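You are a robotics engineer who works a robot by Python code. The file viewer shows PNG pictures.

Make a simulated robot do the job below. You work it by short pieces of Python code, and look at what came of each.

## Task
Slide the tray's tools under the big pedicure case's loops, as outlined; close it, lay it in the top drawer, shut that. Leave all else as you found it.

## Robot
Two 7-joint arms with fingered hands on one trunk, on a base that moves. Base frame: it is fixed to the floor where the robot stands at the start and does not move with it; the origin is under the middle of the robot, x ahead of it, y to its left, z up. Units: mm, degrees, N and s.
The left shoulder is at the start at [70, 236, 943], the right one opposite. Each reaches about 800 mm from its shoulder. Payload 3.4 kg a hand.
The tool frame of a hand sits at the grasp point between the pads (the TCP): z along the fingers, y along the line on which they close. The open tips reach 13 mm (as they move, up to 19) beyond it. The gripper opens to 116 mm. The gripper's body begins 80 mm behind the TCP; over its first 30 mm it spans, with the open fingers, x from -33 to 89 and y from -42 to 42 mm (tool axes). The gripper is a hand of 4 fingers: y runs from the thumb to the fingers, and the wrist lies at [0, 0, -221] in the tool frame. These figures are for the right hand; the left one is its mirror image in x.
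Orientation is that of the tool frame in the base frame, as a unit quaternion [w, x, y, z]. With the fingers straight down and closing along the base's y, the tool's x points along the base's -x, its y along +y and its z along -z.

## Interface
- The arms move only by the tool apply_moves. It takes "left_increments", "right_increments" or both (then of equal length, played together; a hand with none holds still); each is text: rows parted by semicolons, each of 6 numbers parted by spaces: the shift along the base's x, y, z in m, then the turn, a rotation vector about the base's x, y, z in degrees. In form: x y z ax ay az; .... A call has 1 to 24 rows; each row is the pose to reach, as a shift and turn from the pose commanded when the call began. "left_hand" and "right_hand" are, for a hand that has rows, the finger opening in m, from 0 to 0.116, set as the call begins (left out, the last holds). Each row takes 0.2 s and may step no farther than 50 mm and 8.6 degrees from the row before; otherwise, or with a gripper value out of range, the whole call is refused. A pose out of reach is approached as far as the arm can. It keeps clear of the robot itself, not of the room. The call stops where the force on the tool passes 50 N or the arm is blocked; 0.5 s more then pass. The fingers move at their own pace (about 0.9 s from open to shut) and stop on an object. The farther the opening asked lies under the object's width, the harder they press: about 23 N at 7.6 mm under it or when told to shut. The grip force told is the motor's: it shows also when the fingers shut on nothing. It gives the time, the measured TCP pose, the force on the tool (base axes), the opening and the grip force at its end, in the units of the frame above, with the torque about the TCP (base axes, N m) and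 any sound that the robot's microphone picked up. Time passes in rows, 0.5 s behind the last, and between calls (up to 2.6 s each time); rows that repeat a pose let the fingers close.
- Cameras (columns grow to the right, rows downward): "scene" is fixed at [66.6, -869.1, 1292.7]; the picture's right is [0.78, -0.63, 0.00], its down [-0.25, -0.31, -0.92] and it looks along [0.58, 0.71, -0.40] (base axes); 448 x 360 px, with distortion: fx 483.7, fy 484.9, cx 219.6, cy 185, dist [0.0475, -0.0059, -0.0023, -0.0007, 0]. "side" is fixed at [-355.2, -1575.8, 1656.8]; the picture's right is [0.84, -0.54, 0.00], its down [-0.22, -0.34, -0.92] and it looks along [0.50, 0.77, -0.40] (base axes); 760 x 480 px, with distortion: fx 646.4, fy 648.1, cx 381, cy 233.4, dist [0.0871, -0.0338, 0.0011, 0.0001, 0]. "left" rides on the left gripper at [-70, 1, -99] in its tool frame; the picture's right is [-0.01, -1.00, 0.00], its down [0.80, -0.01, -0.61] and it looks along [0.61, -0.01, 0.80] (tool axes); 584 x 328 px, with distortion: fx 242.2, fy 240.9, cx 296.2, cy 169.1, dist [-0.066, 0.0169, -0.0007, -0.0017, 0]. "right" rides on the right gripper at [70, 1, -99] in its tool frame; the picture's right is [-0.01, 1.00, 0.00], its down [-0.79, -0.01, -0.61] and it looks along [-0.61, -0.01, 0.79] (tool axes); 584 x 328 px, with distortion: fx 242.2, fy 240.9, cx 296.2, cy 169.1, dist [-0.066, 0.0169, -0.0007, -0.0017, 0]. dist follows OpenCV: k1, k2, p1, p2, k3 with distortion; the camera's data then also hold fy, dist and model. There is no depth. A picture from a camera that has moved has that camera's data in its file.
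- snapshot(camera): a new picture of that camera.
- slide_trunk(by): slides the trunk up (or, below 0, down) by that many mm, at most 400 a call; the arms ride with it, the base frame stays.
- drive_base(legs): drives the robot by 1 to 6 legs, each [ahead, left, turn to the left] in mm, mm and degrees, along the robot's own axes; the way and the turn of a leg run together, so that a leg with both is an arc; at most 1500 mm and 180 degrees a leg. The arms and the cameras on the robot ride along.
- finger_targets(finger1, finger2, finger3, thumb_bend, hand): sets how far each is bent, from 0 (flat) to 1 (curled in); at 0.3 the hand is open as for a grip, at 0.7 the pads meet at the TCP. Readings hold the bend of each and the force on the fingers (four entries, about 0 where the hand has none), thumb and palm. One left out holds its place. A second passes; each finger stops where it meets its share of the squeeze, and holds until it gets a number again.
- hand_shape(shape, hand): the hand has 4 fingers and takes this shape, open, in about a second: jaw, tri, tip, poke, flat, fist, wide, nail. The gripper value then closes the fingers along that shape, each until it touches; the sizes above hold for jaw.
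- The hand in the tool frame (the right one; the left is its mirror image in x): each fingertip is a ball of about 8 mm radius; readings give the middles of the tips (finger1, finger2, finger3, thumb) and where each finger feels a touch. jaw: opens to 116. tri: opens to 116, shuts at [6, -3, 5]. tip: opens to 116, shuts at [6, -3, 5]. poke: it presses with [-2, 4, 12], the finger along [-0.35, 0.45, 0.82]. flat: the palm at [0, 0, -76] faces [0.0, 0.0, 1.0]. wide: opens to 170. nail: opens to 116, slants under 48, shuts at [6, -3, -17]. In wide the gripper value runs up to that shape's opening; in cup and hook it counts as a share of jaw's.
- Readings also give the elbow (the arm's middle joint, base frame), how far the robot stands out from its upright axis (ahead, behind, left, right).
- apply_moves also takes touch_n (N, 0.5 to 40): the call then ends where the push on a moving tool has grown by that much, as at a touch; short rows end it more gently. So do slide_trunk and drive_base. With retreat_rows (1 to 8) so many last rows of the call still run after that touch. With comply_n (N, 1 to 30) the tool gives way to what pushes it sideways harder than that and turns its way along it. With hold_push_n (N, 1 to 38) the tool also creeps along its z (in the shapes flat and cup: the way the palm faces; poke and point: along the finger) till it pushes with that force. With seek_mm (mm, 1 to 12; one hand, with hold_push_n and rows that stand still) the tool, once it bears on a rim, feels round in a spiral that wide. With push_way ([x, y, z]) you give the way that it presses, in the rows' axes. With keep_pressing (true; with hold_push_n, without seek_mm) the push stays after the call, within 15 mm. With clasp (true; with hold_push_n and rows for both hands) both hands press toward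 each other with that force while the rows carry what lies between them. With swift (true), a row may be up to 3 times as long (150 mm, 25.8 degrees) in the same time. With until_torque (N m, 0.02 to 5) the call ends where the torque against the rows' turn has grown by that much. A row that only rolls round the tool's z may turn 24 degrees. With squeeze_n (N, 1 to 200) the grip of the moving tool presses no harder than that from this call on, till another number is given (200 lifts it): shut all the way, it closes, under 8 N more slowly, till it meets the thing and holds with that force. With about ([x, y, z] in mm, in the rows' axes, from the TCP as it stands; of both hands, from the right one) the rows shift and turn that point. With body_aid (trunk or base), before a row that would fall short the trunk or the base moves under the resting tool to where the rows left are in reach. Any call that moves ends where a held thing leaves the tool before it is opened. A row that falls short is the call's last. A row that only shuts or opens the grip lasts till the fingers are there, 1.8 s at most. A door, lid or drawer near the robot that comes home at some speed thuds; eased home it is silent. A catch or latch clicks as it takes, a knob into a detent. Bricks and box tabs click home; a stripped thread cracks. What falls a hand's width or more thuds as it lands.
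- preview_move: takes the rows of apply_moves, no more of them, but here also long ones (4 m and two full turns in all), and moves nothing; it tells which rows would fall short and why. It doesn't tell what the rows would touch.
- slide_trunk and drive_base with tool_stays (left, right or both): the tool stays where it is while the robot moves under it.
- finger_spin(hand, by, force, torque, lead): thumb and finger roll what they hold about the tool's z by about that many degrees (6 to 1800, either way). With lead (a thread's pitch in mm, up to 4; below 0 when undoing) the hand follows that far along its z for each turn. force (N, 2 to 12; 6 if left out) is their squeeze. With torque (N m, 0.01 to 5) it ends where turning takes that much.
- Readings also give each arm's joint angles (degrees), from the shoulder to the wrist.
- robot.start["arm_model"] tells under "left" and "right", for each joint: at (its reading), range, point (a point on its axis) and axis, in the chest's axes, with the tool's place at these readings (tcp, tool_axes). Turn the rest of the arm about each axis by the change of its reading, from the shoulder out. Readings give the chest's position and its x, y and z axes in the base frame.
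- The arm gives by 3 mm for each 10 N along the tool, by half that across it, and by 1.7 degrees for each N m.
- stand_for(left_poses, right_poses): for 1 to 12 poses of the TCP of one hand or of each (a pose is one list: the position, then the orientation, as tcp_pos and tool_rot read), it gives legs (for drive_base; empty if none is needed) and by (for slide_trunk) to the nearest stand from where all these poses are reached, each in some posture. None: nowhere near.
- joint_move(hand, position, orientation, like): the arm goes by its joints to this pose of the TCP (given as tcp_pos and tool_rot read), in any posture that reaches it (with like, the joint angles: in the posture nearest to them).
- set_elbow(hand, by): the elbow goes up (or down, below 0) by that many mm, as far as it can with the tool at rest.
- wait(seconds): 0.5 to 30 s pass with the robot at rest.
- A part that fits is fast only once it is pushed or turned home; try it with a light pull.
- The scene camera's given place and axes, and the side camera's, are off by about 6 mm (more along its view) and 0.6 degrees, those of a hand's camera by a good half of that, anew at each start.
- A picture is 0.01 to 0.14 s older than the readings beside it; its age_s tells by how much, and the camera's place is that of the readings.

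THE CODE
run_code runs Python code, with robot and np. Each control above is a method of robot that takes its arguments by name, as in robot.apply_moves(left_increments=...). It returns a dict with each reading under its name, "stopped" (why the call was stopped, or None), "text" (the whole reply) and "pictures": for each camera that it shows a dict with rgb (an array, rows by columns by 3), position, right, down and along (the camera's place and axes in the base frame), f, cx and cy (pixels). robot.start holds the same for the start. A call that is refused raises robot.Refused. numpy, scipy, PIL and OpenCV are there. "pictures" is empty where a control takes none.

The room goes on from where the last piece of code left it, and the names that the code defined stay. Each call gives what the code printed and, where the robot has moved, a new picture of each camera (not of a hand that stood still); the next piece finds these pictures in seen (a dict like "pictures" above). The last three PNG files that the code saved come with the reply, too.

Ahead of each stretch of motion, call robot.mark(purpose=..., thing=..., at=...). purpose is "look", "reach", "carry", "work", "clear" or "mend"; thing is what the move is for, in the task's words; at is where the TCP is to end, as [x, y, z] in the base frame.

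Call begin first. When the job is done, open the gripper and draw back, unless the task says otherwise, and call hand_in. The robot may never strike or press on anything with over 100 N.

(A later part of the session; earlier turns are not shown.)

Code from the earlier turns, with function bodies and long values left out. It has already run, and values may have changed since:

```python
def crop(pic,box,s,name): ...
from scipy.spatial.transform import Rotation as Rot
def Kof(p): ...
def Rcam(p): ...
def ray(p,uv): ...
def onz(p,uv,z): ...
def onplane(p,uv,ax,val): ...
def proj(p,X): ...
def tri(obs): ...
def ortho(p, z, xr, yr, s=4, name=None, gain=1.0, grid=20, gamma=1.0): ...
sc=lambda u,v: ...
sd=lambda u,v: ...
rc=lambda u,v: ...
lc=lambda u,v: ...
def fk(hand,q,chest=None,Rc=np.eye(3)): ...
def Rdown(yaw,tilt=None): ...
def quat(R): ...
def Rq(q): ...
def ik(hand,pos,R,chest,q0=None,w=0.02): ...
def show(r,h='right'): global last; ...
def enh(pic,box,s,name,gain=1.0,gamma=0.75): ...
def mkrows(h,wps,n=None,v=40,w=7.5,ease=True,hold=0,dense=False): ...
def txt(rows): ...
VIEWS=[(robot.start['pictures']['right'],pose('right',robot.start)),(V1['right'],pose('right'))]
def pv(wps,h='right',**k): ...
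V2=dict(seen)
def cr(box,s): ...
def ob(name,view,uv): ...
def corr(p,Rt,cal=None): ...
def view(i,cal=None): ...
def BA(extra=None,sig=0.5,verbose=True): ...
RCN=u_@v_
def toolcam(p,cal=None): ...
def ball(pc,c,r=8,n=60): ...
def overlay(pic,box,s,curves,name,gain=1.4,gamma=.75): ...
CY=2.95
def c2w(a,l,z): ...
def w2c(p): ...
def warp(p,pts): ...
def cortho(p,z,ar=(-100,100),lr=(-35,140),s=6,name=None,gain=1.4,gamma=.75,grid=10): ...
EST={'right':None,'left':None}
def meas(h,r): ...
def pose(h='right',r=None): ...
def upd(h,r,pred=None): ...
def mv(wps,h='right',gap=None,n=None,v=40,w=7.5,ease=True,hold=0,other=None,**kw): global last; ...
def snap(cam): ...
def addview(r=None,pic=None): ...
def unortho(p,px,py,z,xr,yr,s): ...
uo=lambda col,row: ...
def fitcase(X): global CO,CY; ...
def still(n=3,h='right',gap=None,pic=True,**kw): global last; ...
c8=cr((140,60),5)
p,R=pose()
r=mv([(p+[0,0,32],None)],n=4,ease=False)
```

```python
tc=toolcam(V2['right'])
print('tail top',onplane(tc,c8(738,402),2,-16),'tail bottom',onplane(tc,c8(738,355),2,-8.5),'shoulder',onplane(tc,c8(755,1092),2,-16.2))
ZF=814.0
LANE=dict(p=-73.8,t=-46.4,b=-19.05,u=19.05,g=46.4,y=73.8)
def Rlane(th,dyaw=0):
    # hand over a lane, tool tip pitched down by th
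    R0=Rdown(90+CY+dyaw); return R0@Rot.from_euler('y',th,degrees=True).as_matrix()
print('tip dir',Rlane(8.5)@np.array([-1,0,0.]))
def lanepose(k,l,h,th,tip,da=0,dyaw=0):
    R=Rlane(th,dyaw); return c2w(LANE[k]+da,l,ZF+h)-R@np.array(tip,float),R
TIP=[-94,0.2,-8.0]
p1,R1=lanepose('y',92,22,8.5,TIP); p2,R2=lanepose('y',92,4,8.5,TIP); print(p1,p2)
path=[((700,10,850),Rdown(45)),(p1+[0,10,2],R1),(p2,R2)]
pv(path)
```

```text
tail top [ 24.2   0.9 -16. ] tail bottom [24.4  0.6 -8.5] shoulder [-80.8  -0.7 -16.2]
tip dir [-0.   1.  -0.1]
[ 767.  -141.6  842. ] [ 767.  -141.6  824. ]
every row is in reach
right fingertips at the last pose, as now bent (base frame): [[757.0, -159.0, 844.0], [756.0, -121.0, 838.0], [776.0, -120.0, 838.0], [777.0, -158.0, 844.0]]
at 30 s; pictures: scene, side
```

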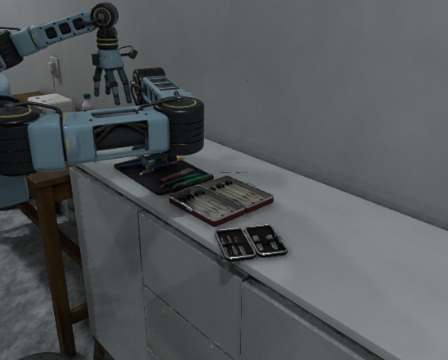

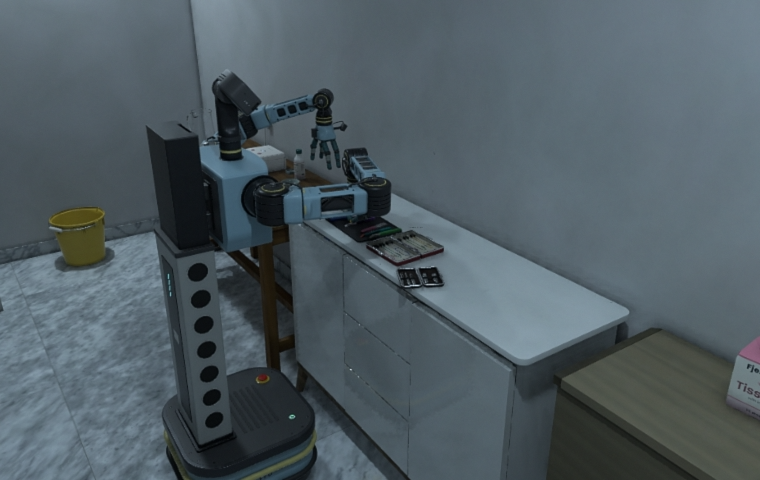

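```python
TIP=[-94,-0.8,-8.0]
p1,R1=lanepose('y',92,22,8.5,TIP,dyaw=0.7); p2,R2=lanepose('y',92,5,8.5,TIP,dyaw=0.7)
r=mv([((700,10,850),Rdown(45)),(p1+[0,8,2],R1),(p2,R2)],n=18)
def lanelines(k,w,h=8.5):
    a=LANE[k]; out=[]
    out.append(np.array([c2w(a,l,ZF) for l in np.linspace(-22,127,12)]))
    for l in (99.8,113.2): out.append(np.array([c2w(a-w,l,ZF),c2w(a-w,l,ZF+h),c2w(a+w,l,ZF+h),c2w(a+w,l,ZF)]))
    return out
def lanepic(k,w,name='a.png',box=(200,90,380,320),s=5.5,gain=1.6):
    v=view(-1); cv=[(proj(v,L_),(255,0,0)) for L_ in lanelines(k,w)]
    overlay(v,box,s,cv,name,gain)
lanepic('y',6); enh(view(-1),(240,220,340,320),10,'b.png',1.8)
```

```text
t 33.9 stopped: None
right pos [ 767.4 -143.9  824.2] ypr [93.2  8.4 -0.2] F [0.8, 0.4, 0.2] T [0.0, -0.05, 0.01] gap 4.5 grip 5.3
   ff [2.6, 2.5, 2.3, 0.0, 2.5, 0.0] tips [[18.8, 9.7, -18.0], [-19.1, 9.8, -18.3], [-19.0, -9.9, -18.3], [19.6, -8.7, -18.0]] q [90.0, 42.8, -89.3, 75.1, -97.6, 94.4, 28.6]
  > right joints allow a turn about the tool's z of: [140.0, -200.0]
  pred [ 767.1 -141.6  825. ] read-pred [ 0.3 -2.3 -0.8] cam-pred None rot [0.15, -0.16, -0.1]
  cam-est [ 0.9 -0.3 -0.5]
view 13
at 34 s; pictures: scene, right, side, a.png, b.png
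```

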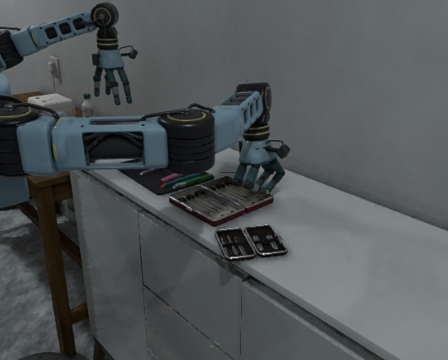

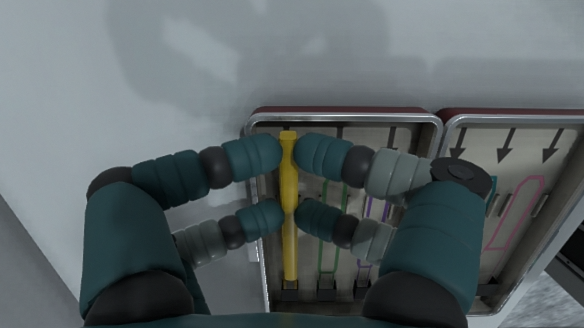

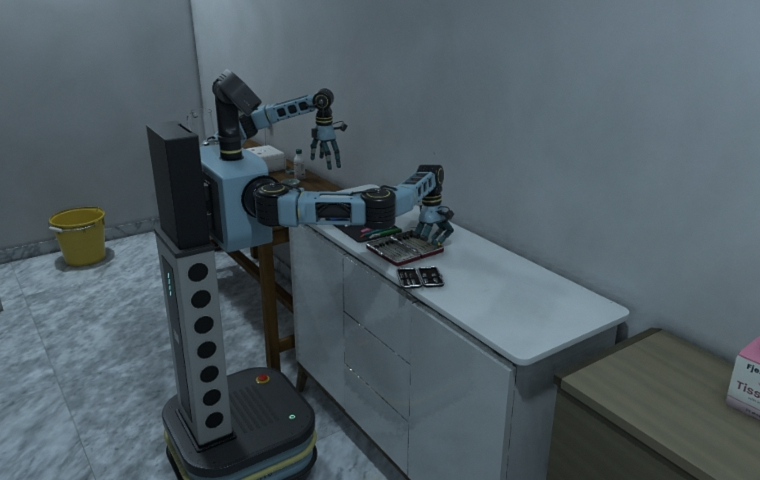

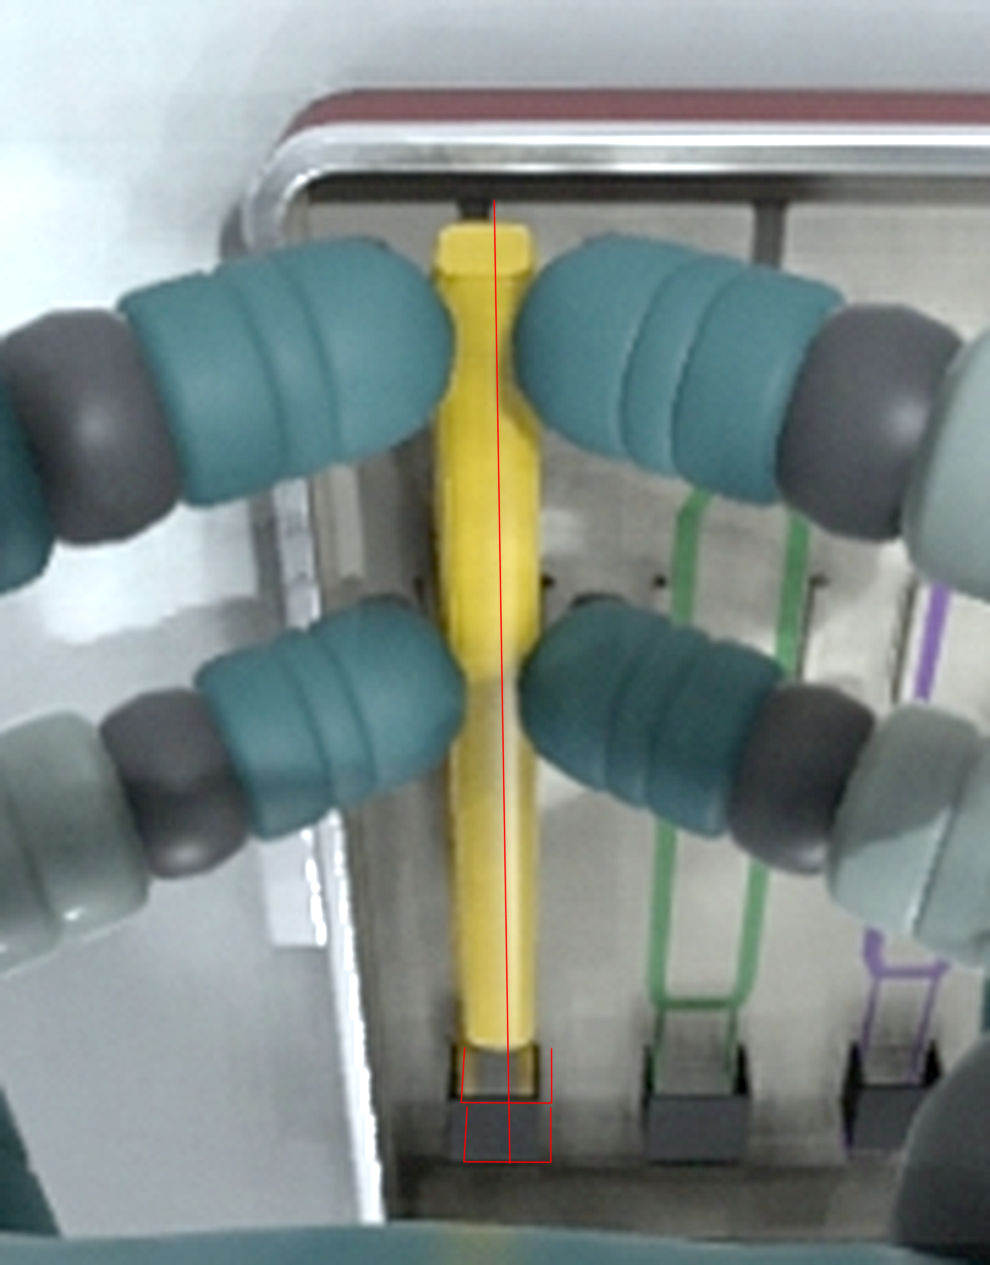

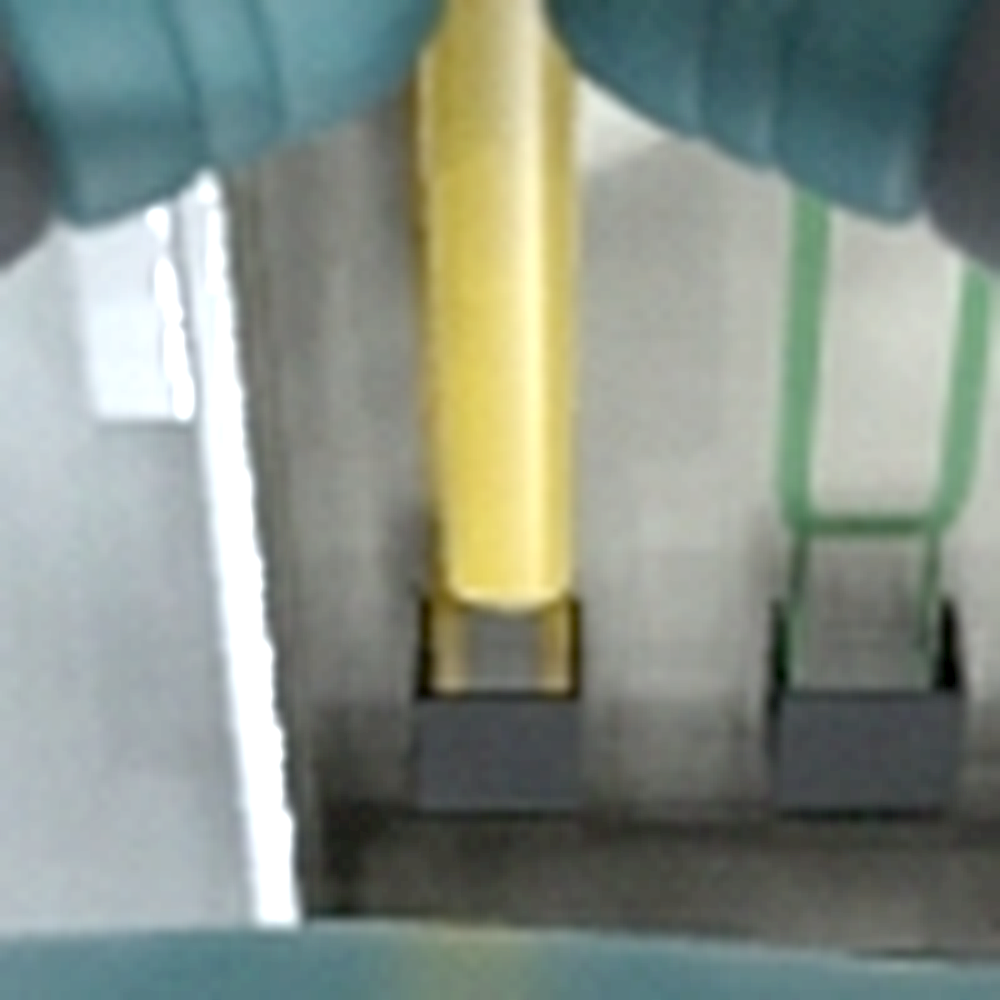

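```python
robot.mark(purpose='work',thing='the yellow tool under its loop',at=[767,-122,820])
pa,Ra=lanepose('y',94,1.0,8.5,TIP,da=1.6,dyaw=0.7); pb,Rb=lanepose('y',114,0.8,8.5,TIP,da=1.6,dyaw=0.7)
print(pose()[0],pa,pb)
r=mv([(pa,Ra),(pb,Rb)],v=3.5,ease=False,touch_n=2.0); print(r.get('right_touch'))
p,R=pose(); print('tip',w2c(p+R@TIP))
lanepic('y',6); enh(view(-1),(240,220,340,320),10,'b.png',1.8)
```

```text
[ 767.4 -143.9  824.2] [ 768.6 -139.5  821. ] [ 767.7 -119.6  820.8]
t 36.3 stopped: stopped in row 8 (right hand): the held thing left the tool; the commanded pose is now the measured one
right pos [ 767.3 -119.3  821. ] ypr [93.6  8.4 -0.1] F [0.2, -1.2, 0.0] T [-0.01, -0.01, -0.03] gap 0.0 grip 5.0
   ff [0.0, 0.0, 0.0, 0.0, 0.1, 0.0] tips [[17.9, 7.2, -16.9], [-18.3, 7.5, -17.0], [-18.5, -6.5, -16.6], [18.8, -8.2, -16.5]] q [89.6, 39.8, -89.3, 75.0, -97.7, 94.6, 31.2]
  > right joints allow a turn about the tool's z of: [140.0, -200.0]
  > stopped in row 8 (right hand): the held thing left the tool; the commanded pose is now the measured one
  pred [ 767.7 -119.6  820.8] read-pred [-0.4  0.3  0.2] cam-pred None rot [0.06, -0.06, 0.22]
  cam-est [ 1.2 -0.   0.2]
view 14
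None
tip [ 75.  114.1 815. ]
at 36 s; pictures: scene, right, side, a.png, b.png
```

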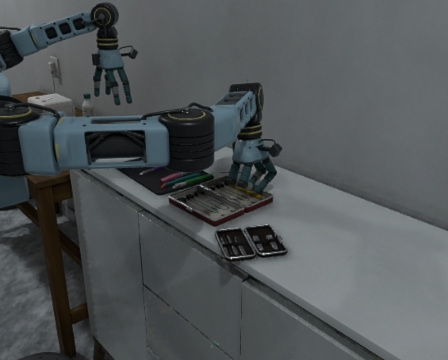

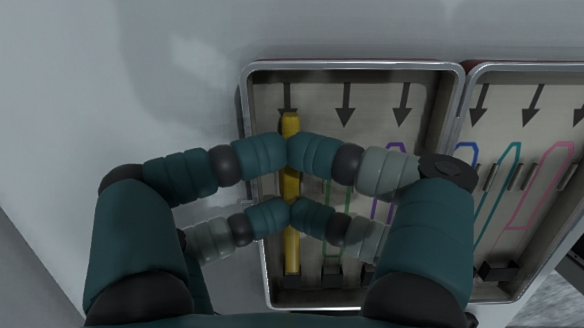

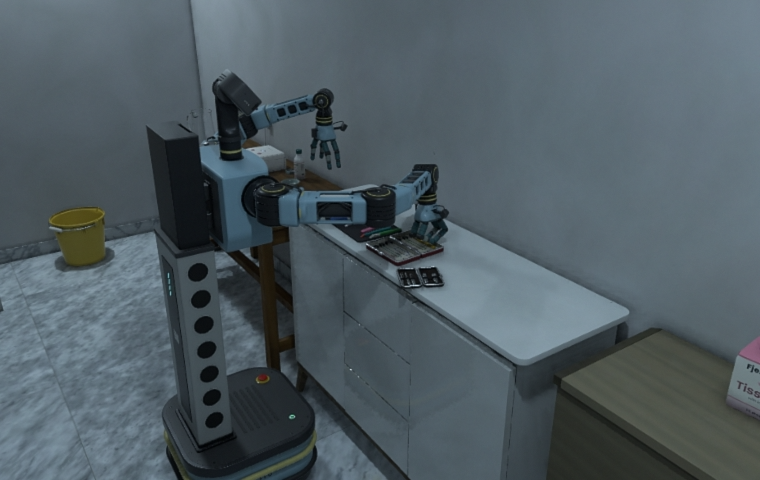

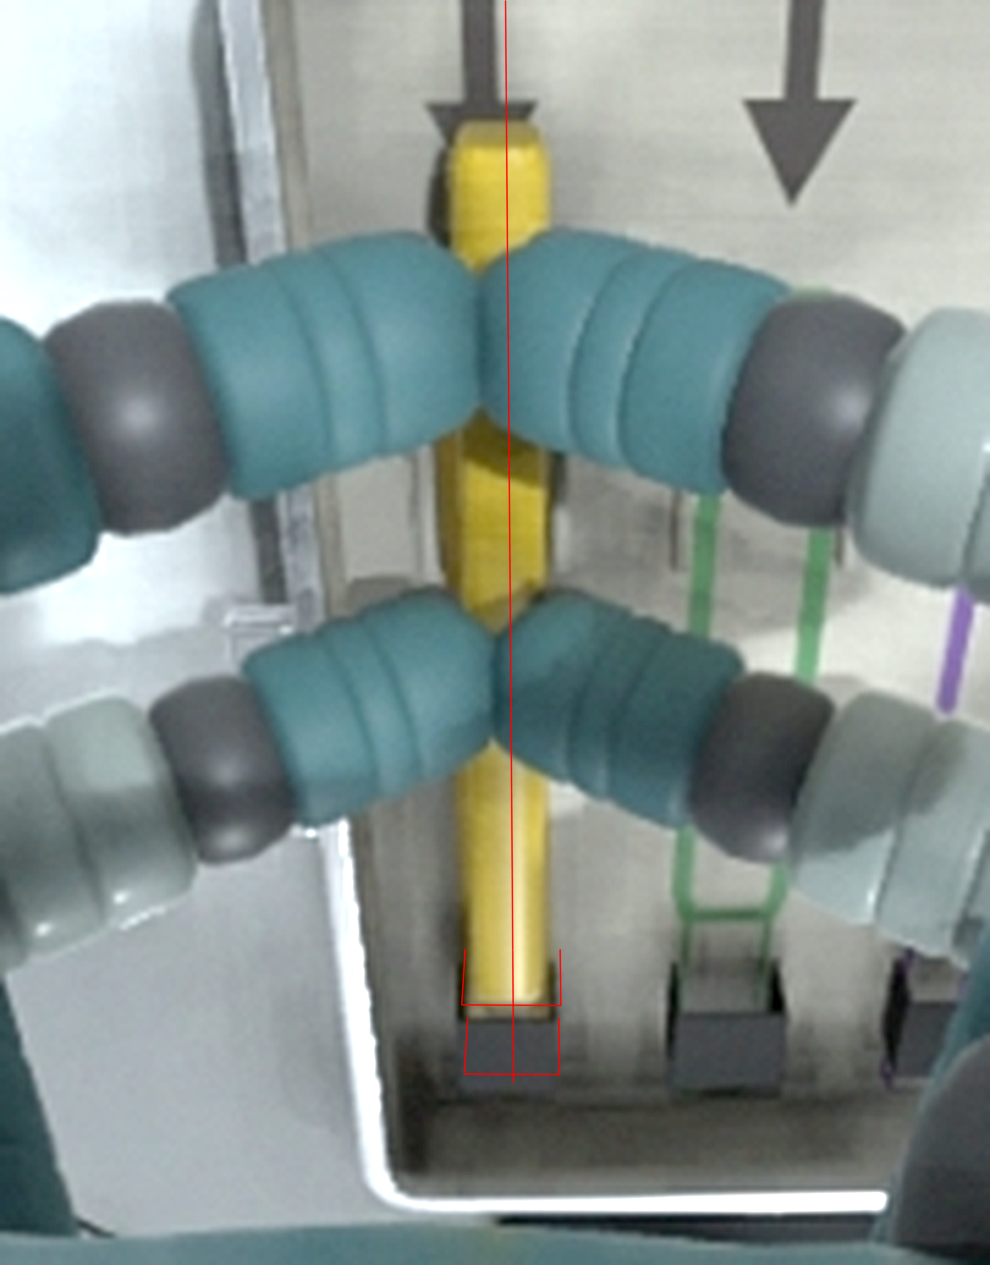

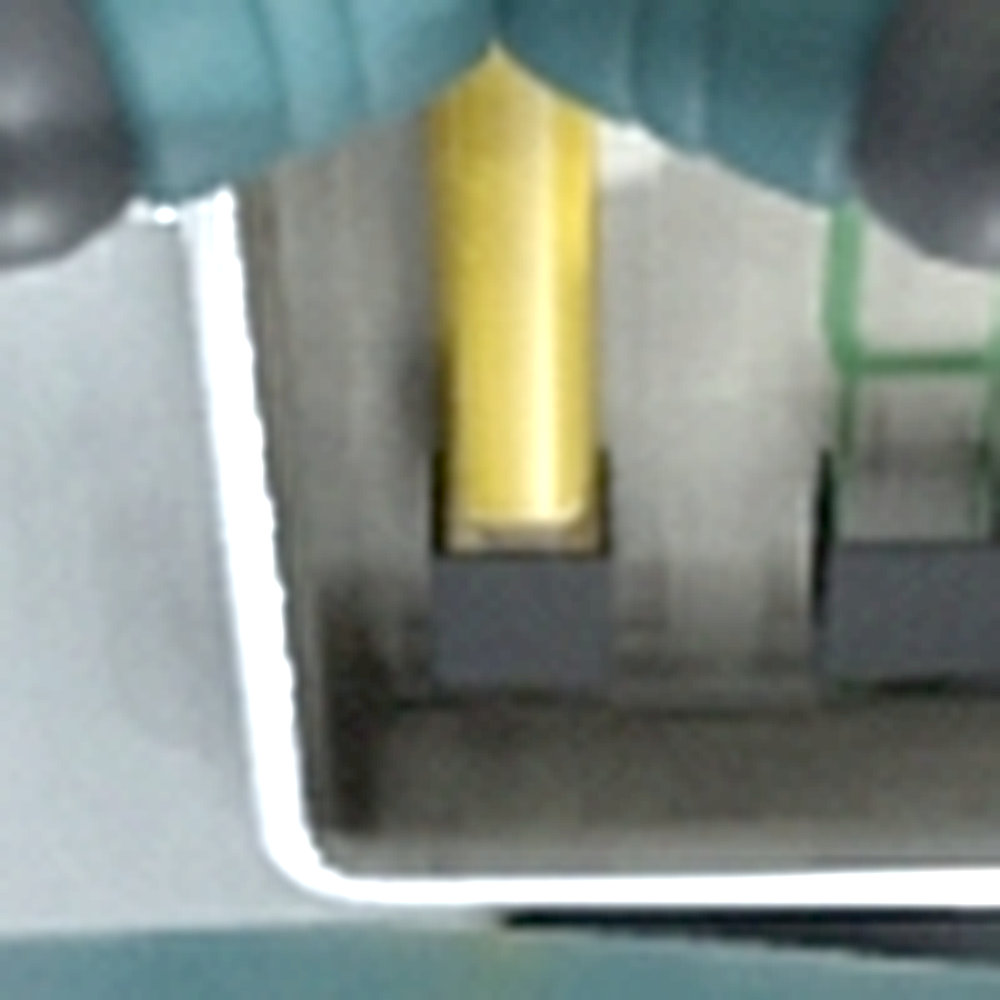

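```python
cortho(view(14),814.8,ar=(-60,100),lr=(-35,140),s=7,name='a.png',gain=1.7)
cortho(view(13),814.8,ar=(-60,100),lr=(-35,140),s=7,name='b.png',gain=1.7)
enh(snap('scene'),(160,160,290,235),10,'c.png',1.6)
```

```text
at 36 s; pictures: a.png, b.png, c.png
```

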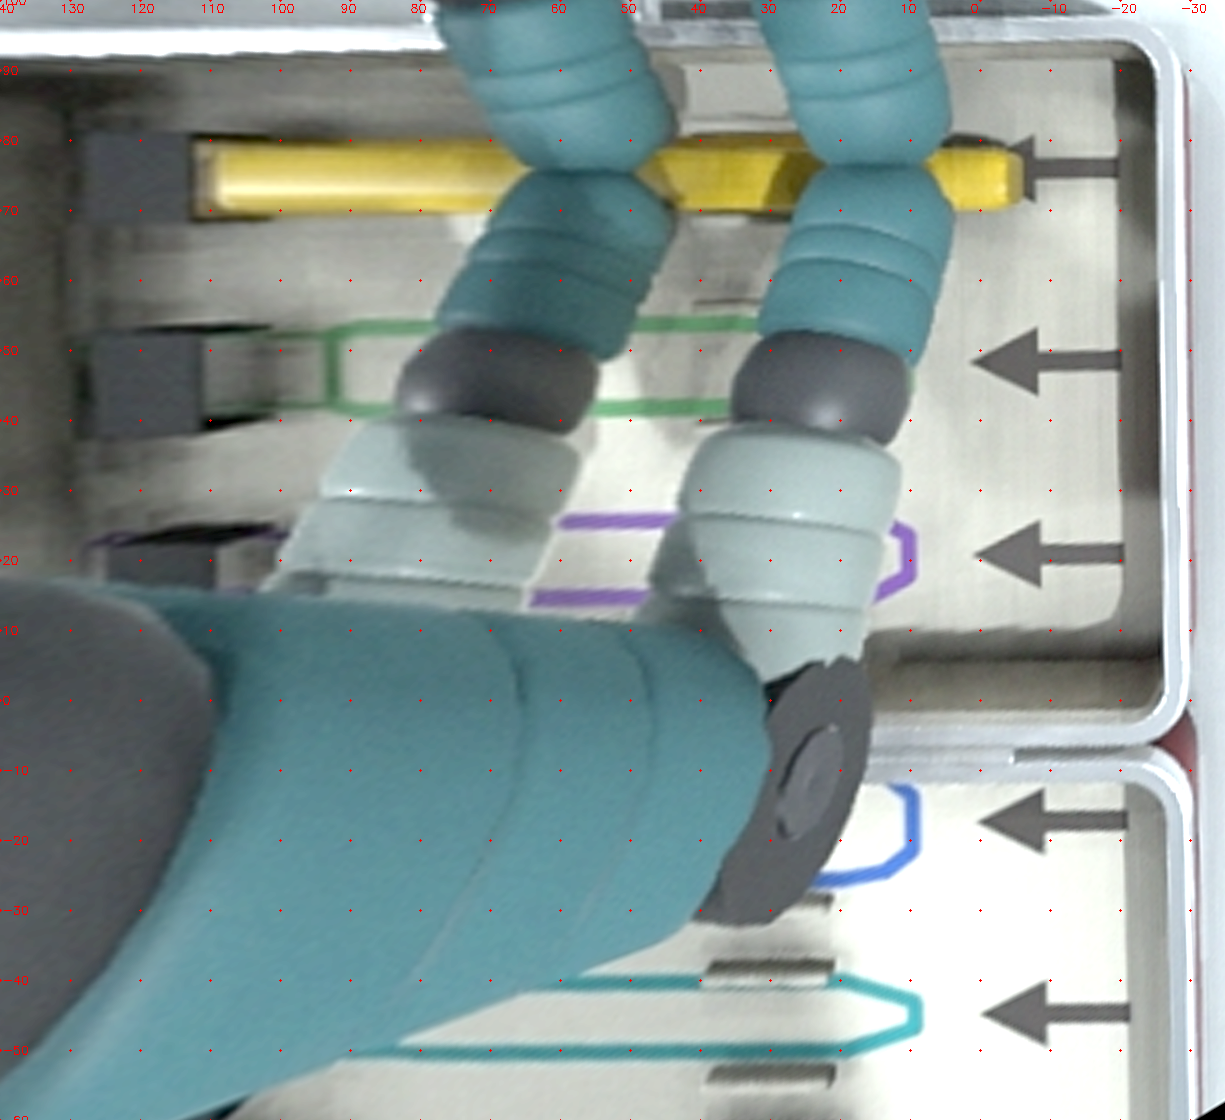

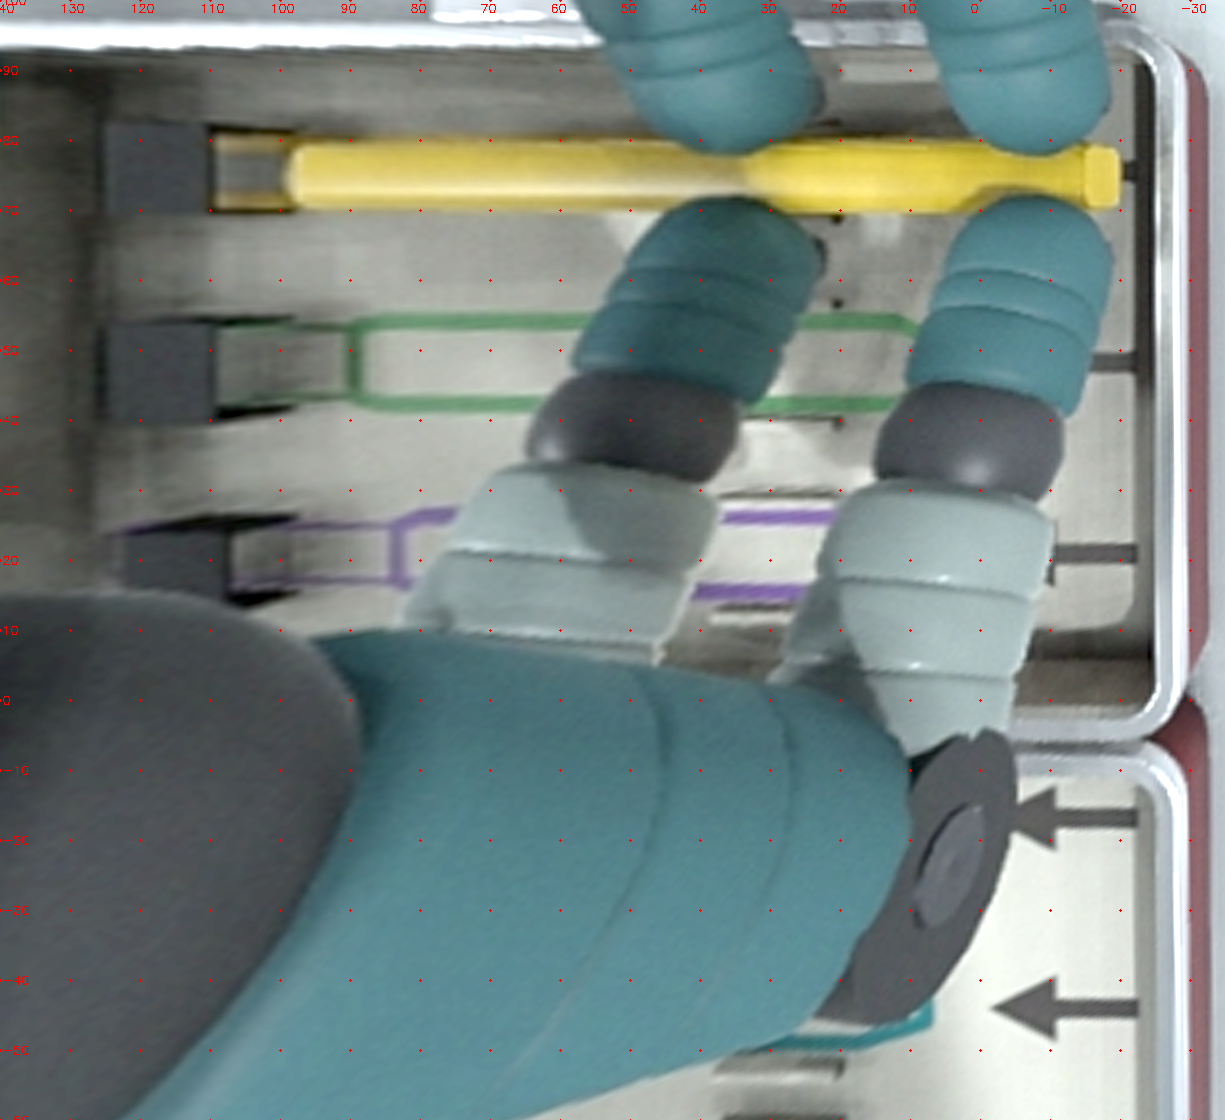

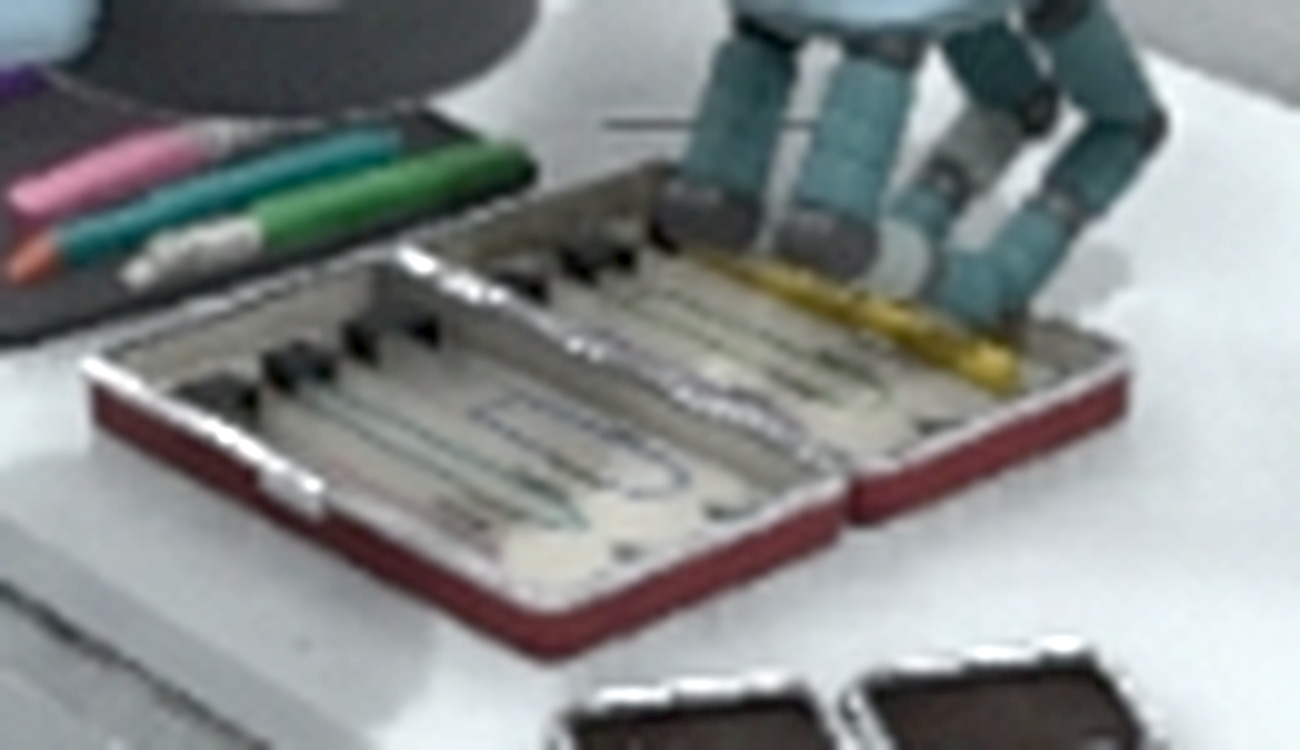

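```python
CAMT=np.array([70,1,-99.]); CAMM=np.array([70,1,-98.4])
def after(h,r,pred):
    t=np.array(r[h+'_tcp_pos'],float); R=Rq(r[h+'_tool_rot']); pic=None; m=t
    if h=='right':
        pic=snap('right'); tcm=np.array(pic['position'])-R@CAMM; m=(t+tcm)/2
    if pred is not None:
        e=Rot.from_matrix(R@pred[1].T).as_rotvec()
        print('  meas-pred',m-pred[0],'rot',np.degrees(e).round(2).tolist(),'' if pic is None else 'cam-read %s'%(tcm-t))
        if np.linalg.norm(m-pred[0])<1.8 and np.linalg.norm(e)<0.01:
            m=pred[0]+0.6*(m-pred[0]); R=Rot.from_rotvec(0.6*e).as_matrix()@pred[1]
    EST[h]=(m,R)
    if pic is not None:
        p=dict(pic); p['position']=m+R@CAMT; p['right'],p['down'],p['along']=(R@RCN).T
        VIEWS.append((p,(m.copy(),R.copy()))); print('  view',len(VIEWS)-1,'est',m,'touch',r.get('right_touch'))
def mv(wps,h='right',gap=None,n=None,v=40,w=7.5,ease=True,hold=0,other=None,ogap=None,**kw):
    global last
    rows=mkrows(h,wps,n,v,w,ease,hold); a={h+'_increments':txt(rows)}
    if gap is not None: a[h+'_hand']=gap/1000
    o='left' if h=='right' else 'right'
    def prd(hh,rw): p0,R0=pose(hh); return (p0+rw[:3]*1000,Rot.from_rotvec(np.radians(rw[3:])).as_matrix()@R0)
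    if other is not None:
        orows=mkrows(o,other,len(rows)-hold,v,w,ease,hold); a[o+'_increments']=txt(orows); op=prd(o,orows[-1])
        if ogap is not None: a[o+'_hand']=ogap/1000
    pred=prd(h,rows[-1])
    r=robot.apply_moves(**a,**kw); last=r
    show(r,h if other is None else 'both'); after(h,r,pred)
    if other is not None: after(o,r,op)
    return r
def still(n=3,h='right',gap=None,**kw):
    global last
    a={h+'_increments':'; '.join(['0 0 0 0 0 0']*n)}
    if gap is not None: a[h+'_hand']=gap/1000
    r=robot.apply_moves(**a,**kw); last=r; show(r,h); after(h,r,pose(h)); print('  meanF',r.get(h+'_mean force')); return r
# case frame as last seen
A=np.array([c2w(a,l,0) for a,l in [(48.3,1.3),(20.9,0.8),(-17.1,0.0),(-44.7,-0.2)]]); 
CY=CY+0.85; CO=(A[1]+A[2])/2; CO[2]=0; print(CO,CY)
robot.mark(purpose='reach',thing='the purple tool on the tray',at=[711,157.5,806])
p,R=pose()
path=[(p+[0,3,22],R),((735,40,858),Rdown(140)),((711,157.5,835),Rdown(180.5)),((711,157.5,809),Rdown(180.5))]
r=mv(path,n=22,gap=21)
enh(view(-1),(140,60,440,300),5,'a.png',1.6)
```

```text
[ 694.8 -142.4    0. ] 3.5140060178000705
t 41.3 stopped: None
right pos [712.7 156.  809.2] ypr [-179.7   -0.1    0.1] F [0.2, 0.5, -0.2] T [0.01, 0.03, -0.03] gap 20.6 grip 0.1
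   ff [0.0, 0.0, 0.0, 0.0, 0.0, 0.1] tips [[18.9, 18.6, -17.9], [-18.4, 18.7, -16.8], [-20.1, -18.3, -17.5], [18.7, -18.0, -17.7]] q [87.2, 8.9, -87.6, 71.4, -93.4, 91.1, -28.1]
  > right joints allow a turn about the tool's z of: [200.0, -140.0]
  meas-pred [ 2.  -0.8  0.5] rot [-0.12, 0.11, -0.16] cam-read [0.7 1.4 0.6]
  view 15 est [713.  156.7 809.5] touch None
at 41 s; pictures: scene, right, side, a.png
```

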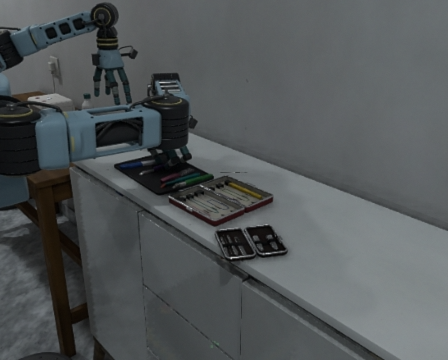

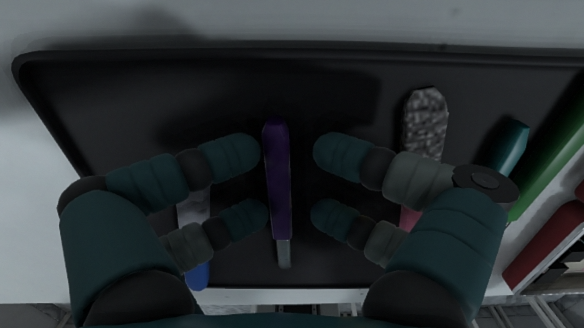

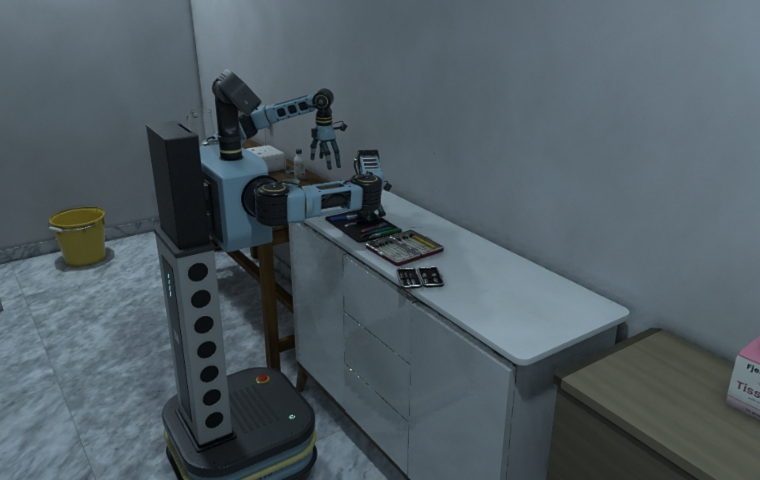

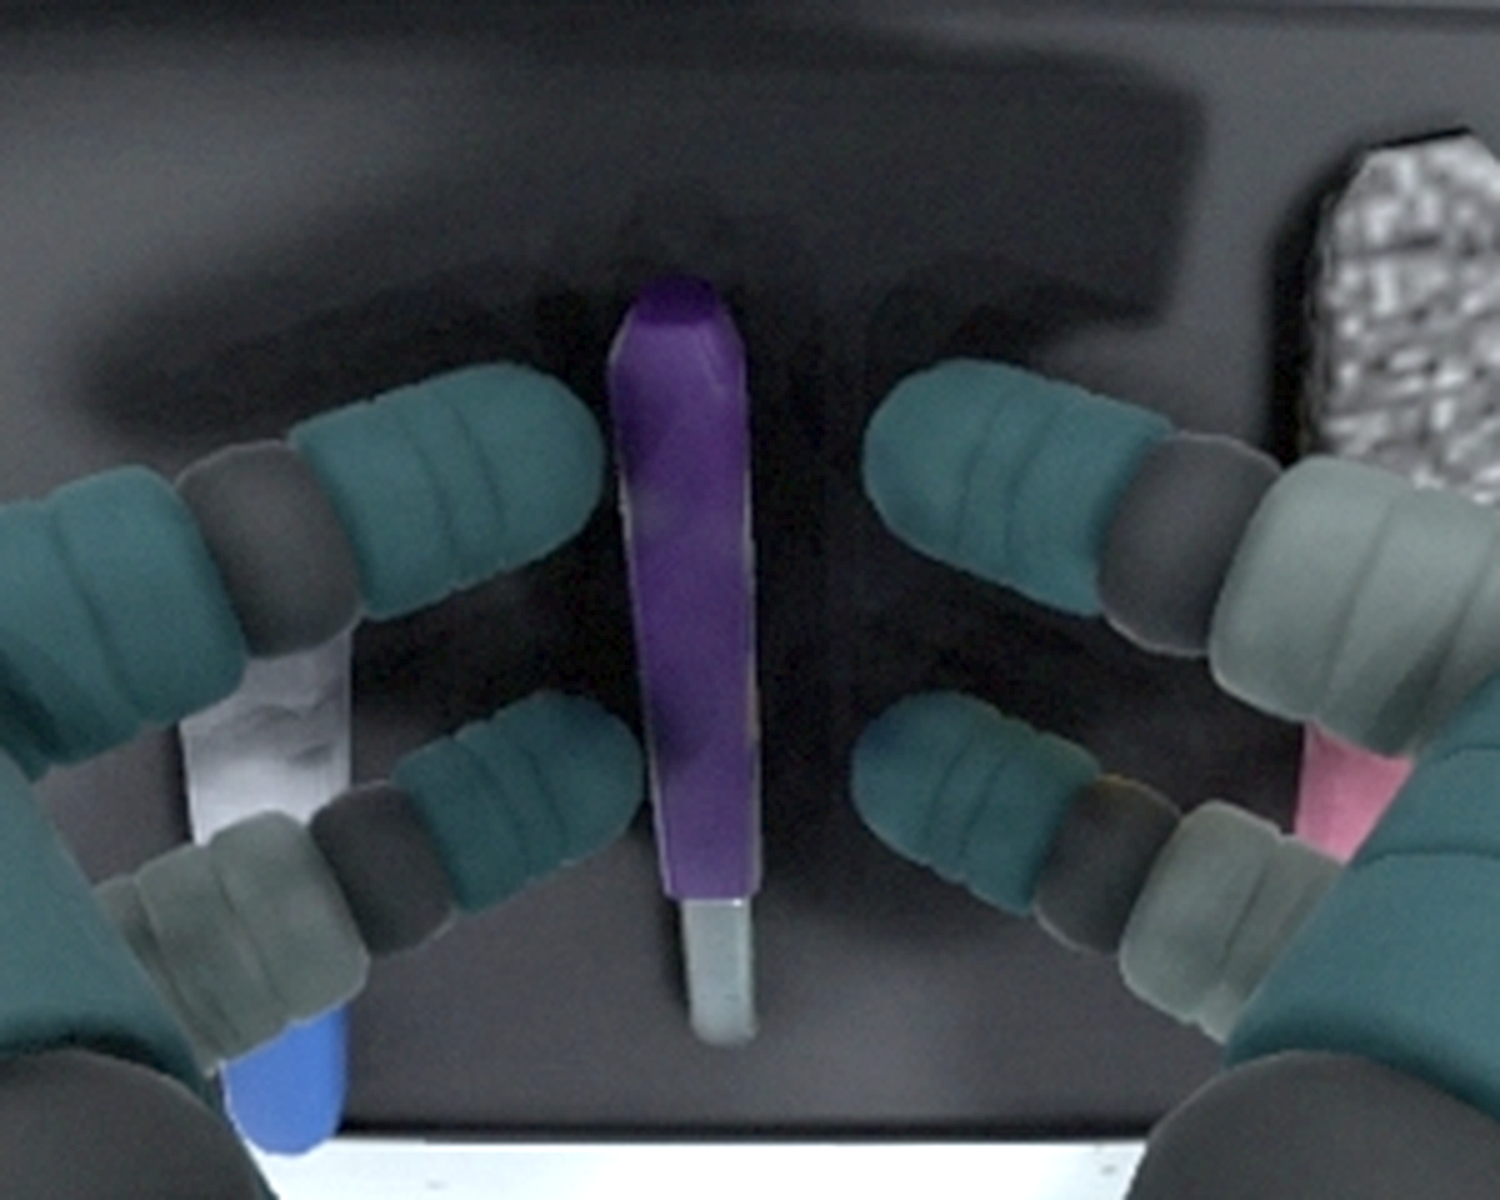

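```python
print(onplane(tc,c8(678,380),2,-13),onplane(tc,c8(712,895),2,-13),onplane(tc,c8(678,322),2,-12),onplane(tc,c8(722,1035),2,-10))
def seat_close(sq=5,push=3):
    for i in range(3):
        r=still(3,hold_push_n=push)
        if r['right_force'][2]>1.8 or sum(r['right_finger forces'])>1.8: break
    return still(3,gap=0,squeeze_n=sq,hold_push_n=push)
r=mv([((712.5,160.3,806.3),None)],n=2,ease=False)
r=seat_close()
enh(view(-1),(140,60,440,300),5,'a.png',1.6)
```

```text
[ 24.6  -4.1 -13. ] [-42.4  -4.6 -13. ] [ 29.2  -3.8 -12. ] [-77.2  -5.2 -10. ]
t 42.1 stopped: None
right pos [710.4 161.6 806. ] ypr [-179.7   -0.     0.1] F [0.9, 0.8, 0.2] T [0.01, 0.03, -0.03] gap 20.6 grip 0.0
   ff [0.1, 0.0, 0.3, 0.1, 0.2, 0.0] tips [[18.9, 18.6, -17.9], [-18.4, 18.7, -16.8], [-20.1, -18.3, -17.5], [18.7, -18.0, -17.7]] q [86.9, 8.2, -87.8, 71.0, -93.6, 90.7, -27.7]
  > right joints allow a turn about the tool's z of: [200.0, -140.0]
  meas-pred [-2.3  1.4 -0.7] rot [0.0, -0.11, 0.0] cam-read [-0.3  0.2 -0.8]
  view 16 est [710.2 161.7 805.6] touch None
t 42.9 stopped: None
right pos [710.4 161.9 805.7] ypr [-179.7    0.     0. ] F [-1.7, 0.5, 2.3] T [0.0, -0.03, 0.02] gap 20.9 grip 0.1
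   ff [0.4, 0.9, 0.8, 0.1, 1.2, 0.1] tips [[18.9, 18.6, -17.9], [-18.5, 18.0, -17.9], [-19.2, -17.9, -18.1], [19.3, -18.1, -17.8]] q [86.8, 8.1, -87.8, 70.8, -93.7, 90.6, -27.8]
  > right joints allow a turn about the tool's z of: [200.0, -140.0]
  meas-pred [-0.   0.3 -0.3] rot [0.11, 0.0, 0.0] cam-read [-0.3  0.2 -0.8]
  view 17 est [710.2 161.9 805.4] touch [[19.4, 16.6, -9.0], [-18.4, 15.5, -8.5], [-17.9, -15.7, -9.3], [19.9, -16.2, -8.7]]
  meanF [-0.37, -0.16, 2.06]
t 44.2 stopped: None
right pos [712.1 161.9 804.3] ypr [-179.7   -0.     0.1] F [0.4, 0.7, 0.2] T [-0.02, 0.01, 0.03] gap 9.1 grip 5.1
   ff [3.3, 3.3, 3.1, 0.0, 3.6, 0.0] tips [[17.6, 12.6, -18.1], [-19.4, 11.5, -17.1], [-18.6, -12.1, -18.1], [19.0, -11.6, -17.6]] q [86.7, 8.2, -87.9, 71.0, -93.7, 90.6, -27.7]
  > right joints allow a turn about the tool's z of: [200.0, -140.0]
  meas-pred [ 1.8  0.1 -0.4] rot [-0.07, -0.0, -0.0] cam-read [-0.1  0.1  1.4]
  view 18 est [712.  161.9 805. ] touch [[19.1, 5.7, -18.1], [-19.3, 4.6, -18.0], [-19.2, -5.6, -17.8], [19.2, -5.7, -16.7]]
  meanF [-0.02, 0.24, 1.82]
at 44 s; pictures: scene, right, side, a.png
```

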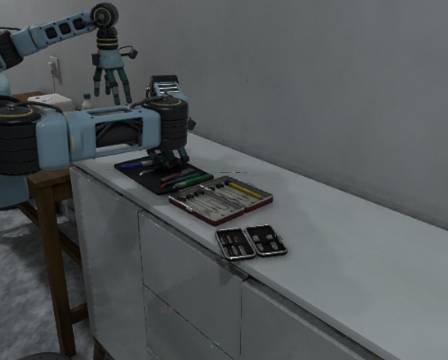

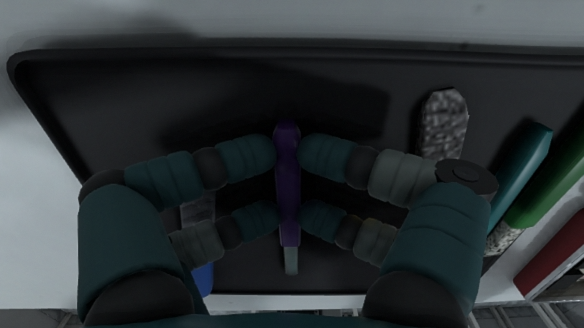

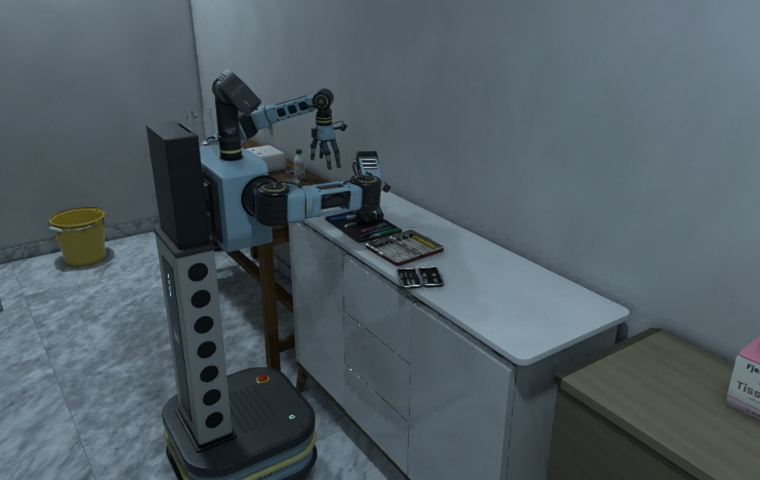

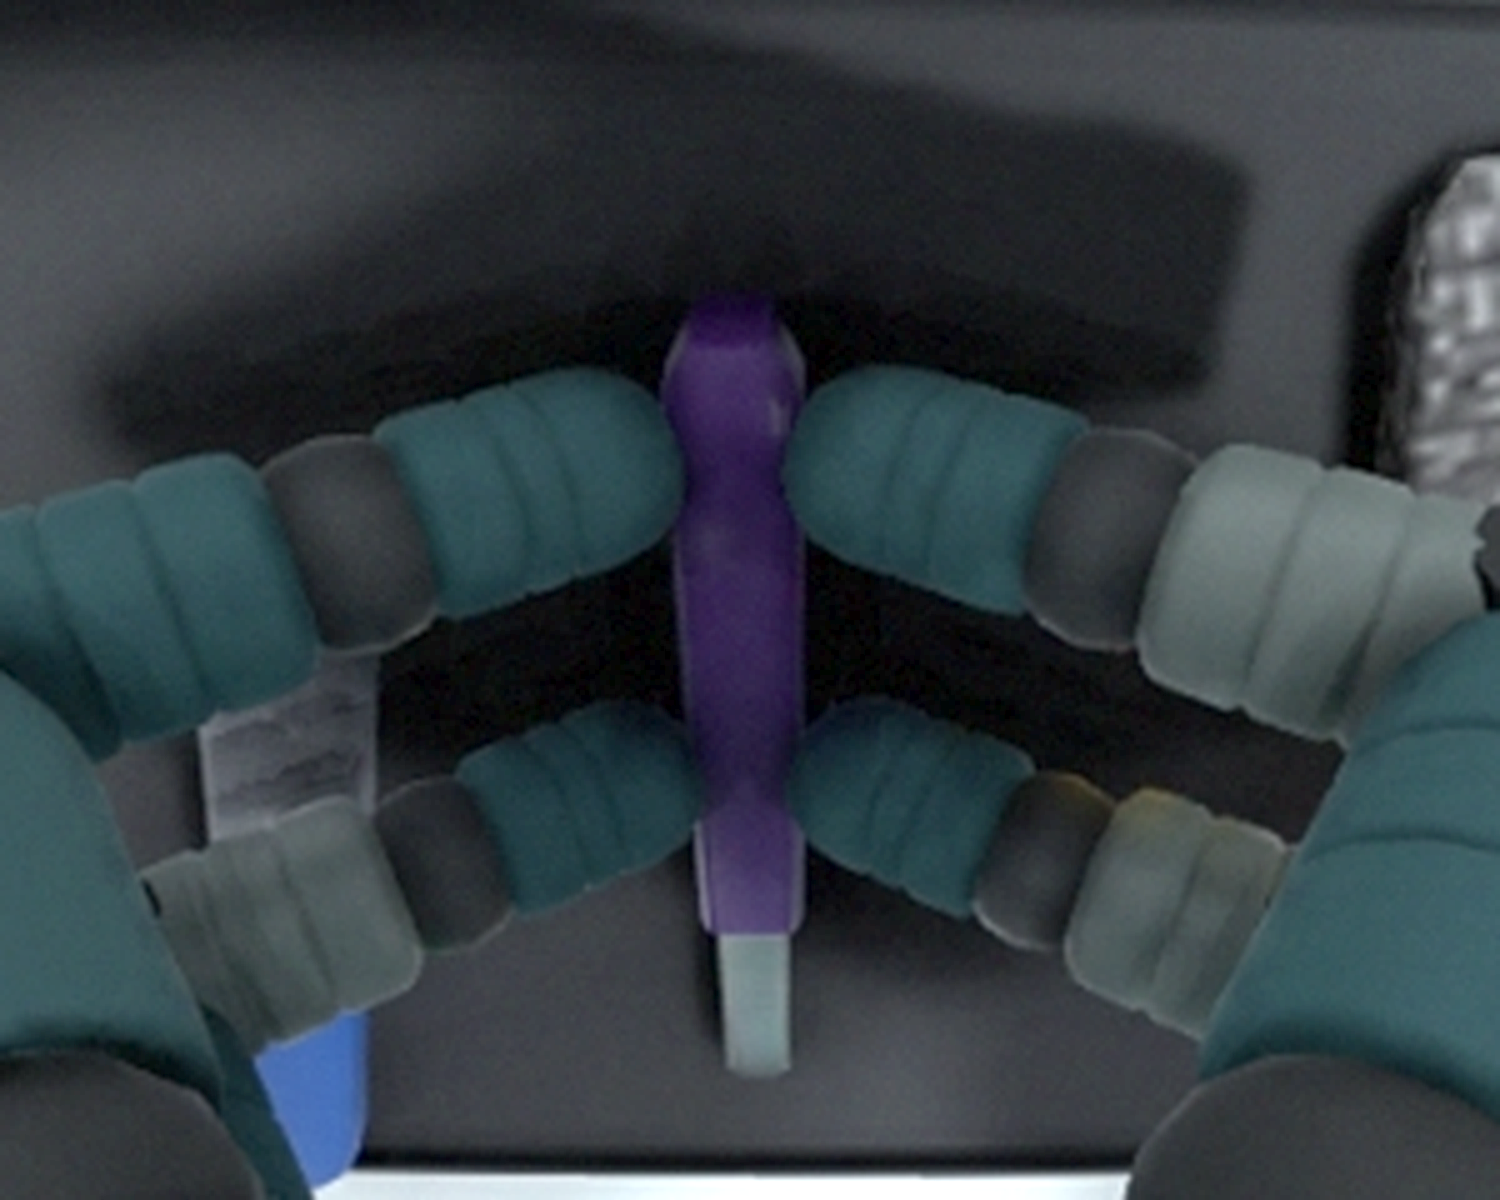

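```python
print(onplane(tc,c8(735,342),2,-16.5),onplane(tc,c8(752,932),2,-18.5),onplane(tc,c8(758,1065),2,-14.5))
TIP=[-89,-0.6,-8.0]; TH=9.5
robot.mark(purpose='carry',thing='the purple tool',at=[713,-140,824])
p,R=pose()
r=mv([(p+[0,0,24],None)],n=3,ease=False)
p1,R1=lanepose('u',92,22,TH,TIP,dyaw=0.4); p2,R2=lanepose('u',93,4,TH,TIP,dyaw=0.4)
if r['stopped'] is None and r['right_finger_gap']>5:
    r=mv([((715,70,850),Rdown(145)),(p1+[0,8,2],R1),(p2,R2)],n=18)
    lanepic('u',5.5); enh(view(-1),(240,220,340,320),10,'b.png',1.8)
```

```text
[ 29.7   0.9 -16.5] [-41.8   0.1 -18.5] [-77.   -0.2 -14.5]
t 45.5 stopped: stopped in row 3 (right hand): the held thing left the tool; the commanded pose is now the measured one
right pos [710.6 161.2 824. ] ypr [-179.7   -0.1    0.1] F [-1.1, -0.3, 0.5] T [-0.02, 0.03, -0.03] gap 0.1 grip 4.6
   ff [0.0, 0.0, 0.0, 0.0, 0.0, 0.0] tips [[19.4, 7.1, -17.3], [-19.5, 7.1, -17.3], [-18.9, -7.1, -16.5], [18.7, -6.7, -17.1]] q [88.5, 8.1, -86.7, 70.9, -92.5, 92.5, -27.7]
  > right joints allow a turn about the tool's z of: [200.0, -140.0]
  > stopped in row 3 (right hand): the held thing left the tool; the commanded pose is now the measured one
  meas-pred [-0.6  0.1 -5. ] rot [-0.0, 0.11, -0.0] cam-read [1.6 1.7 0. ]
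  view 19 est [711.4 162.  824. ] touch None
at 46 s; pictures: scene, right, side
```

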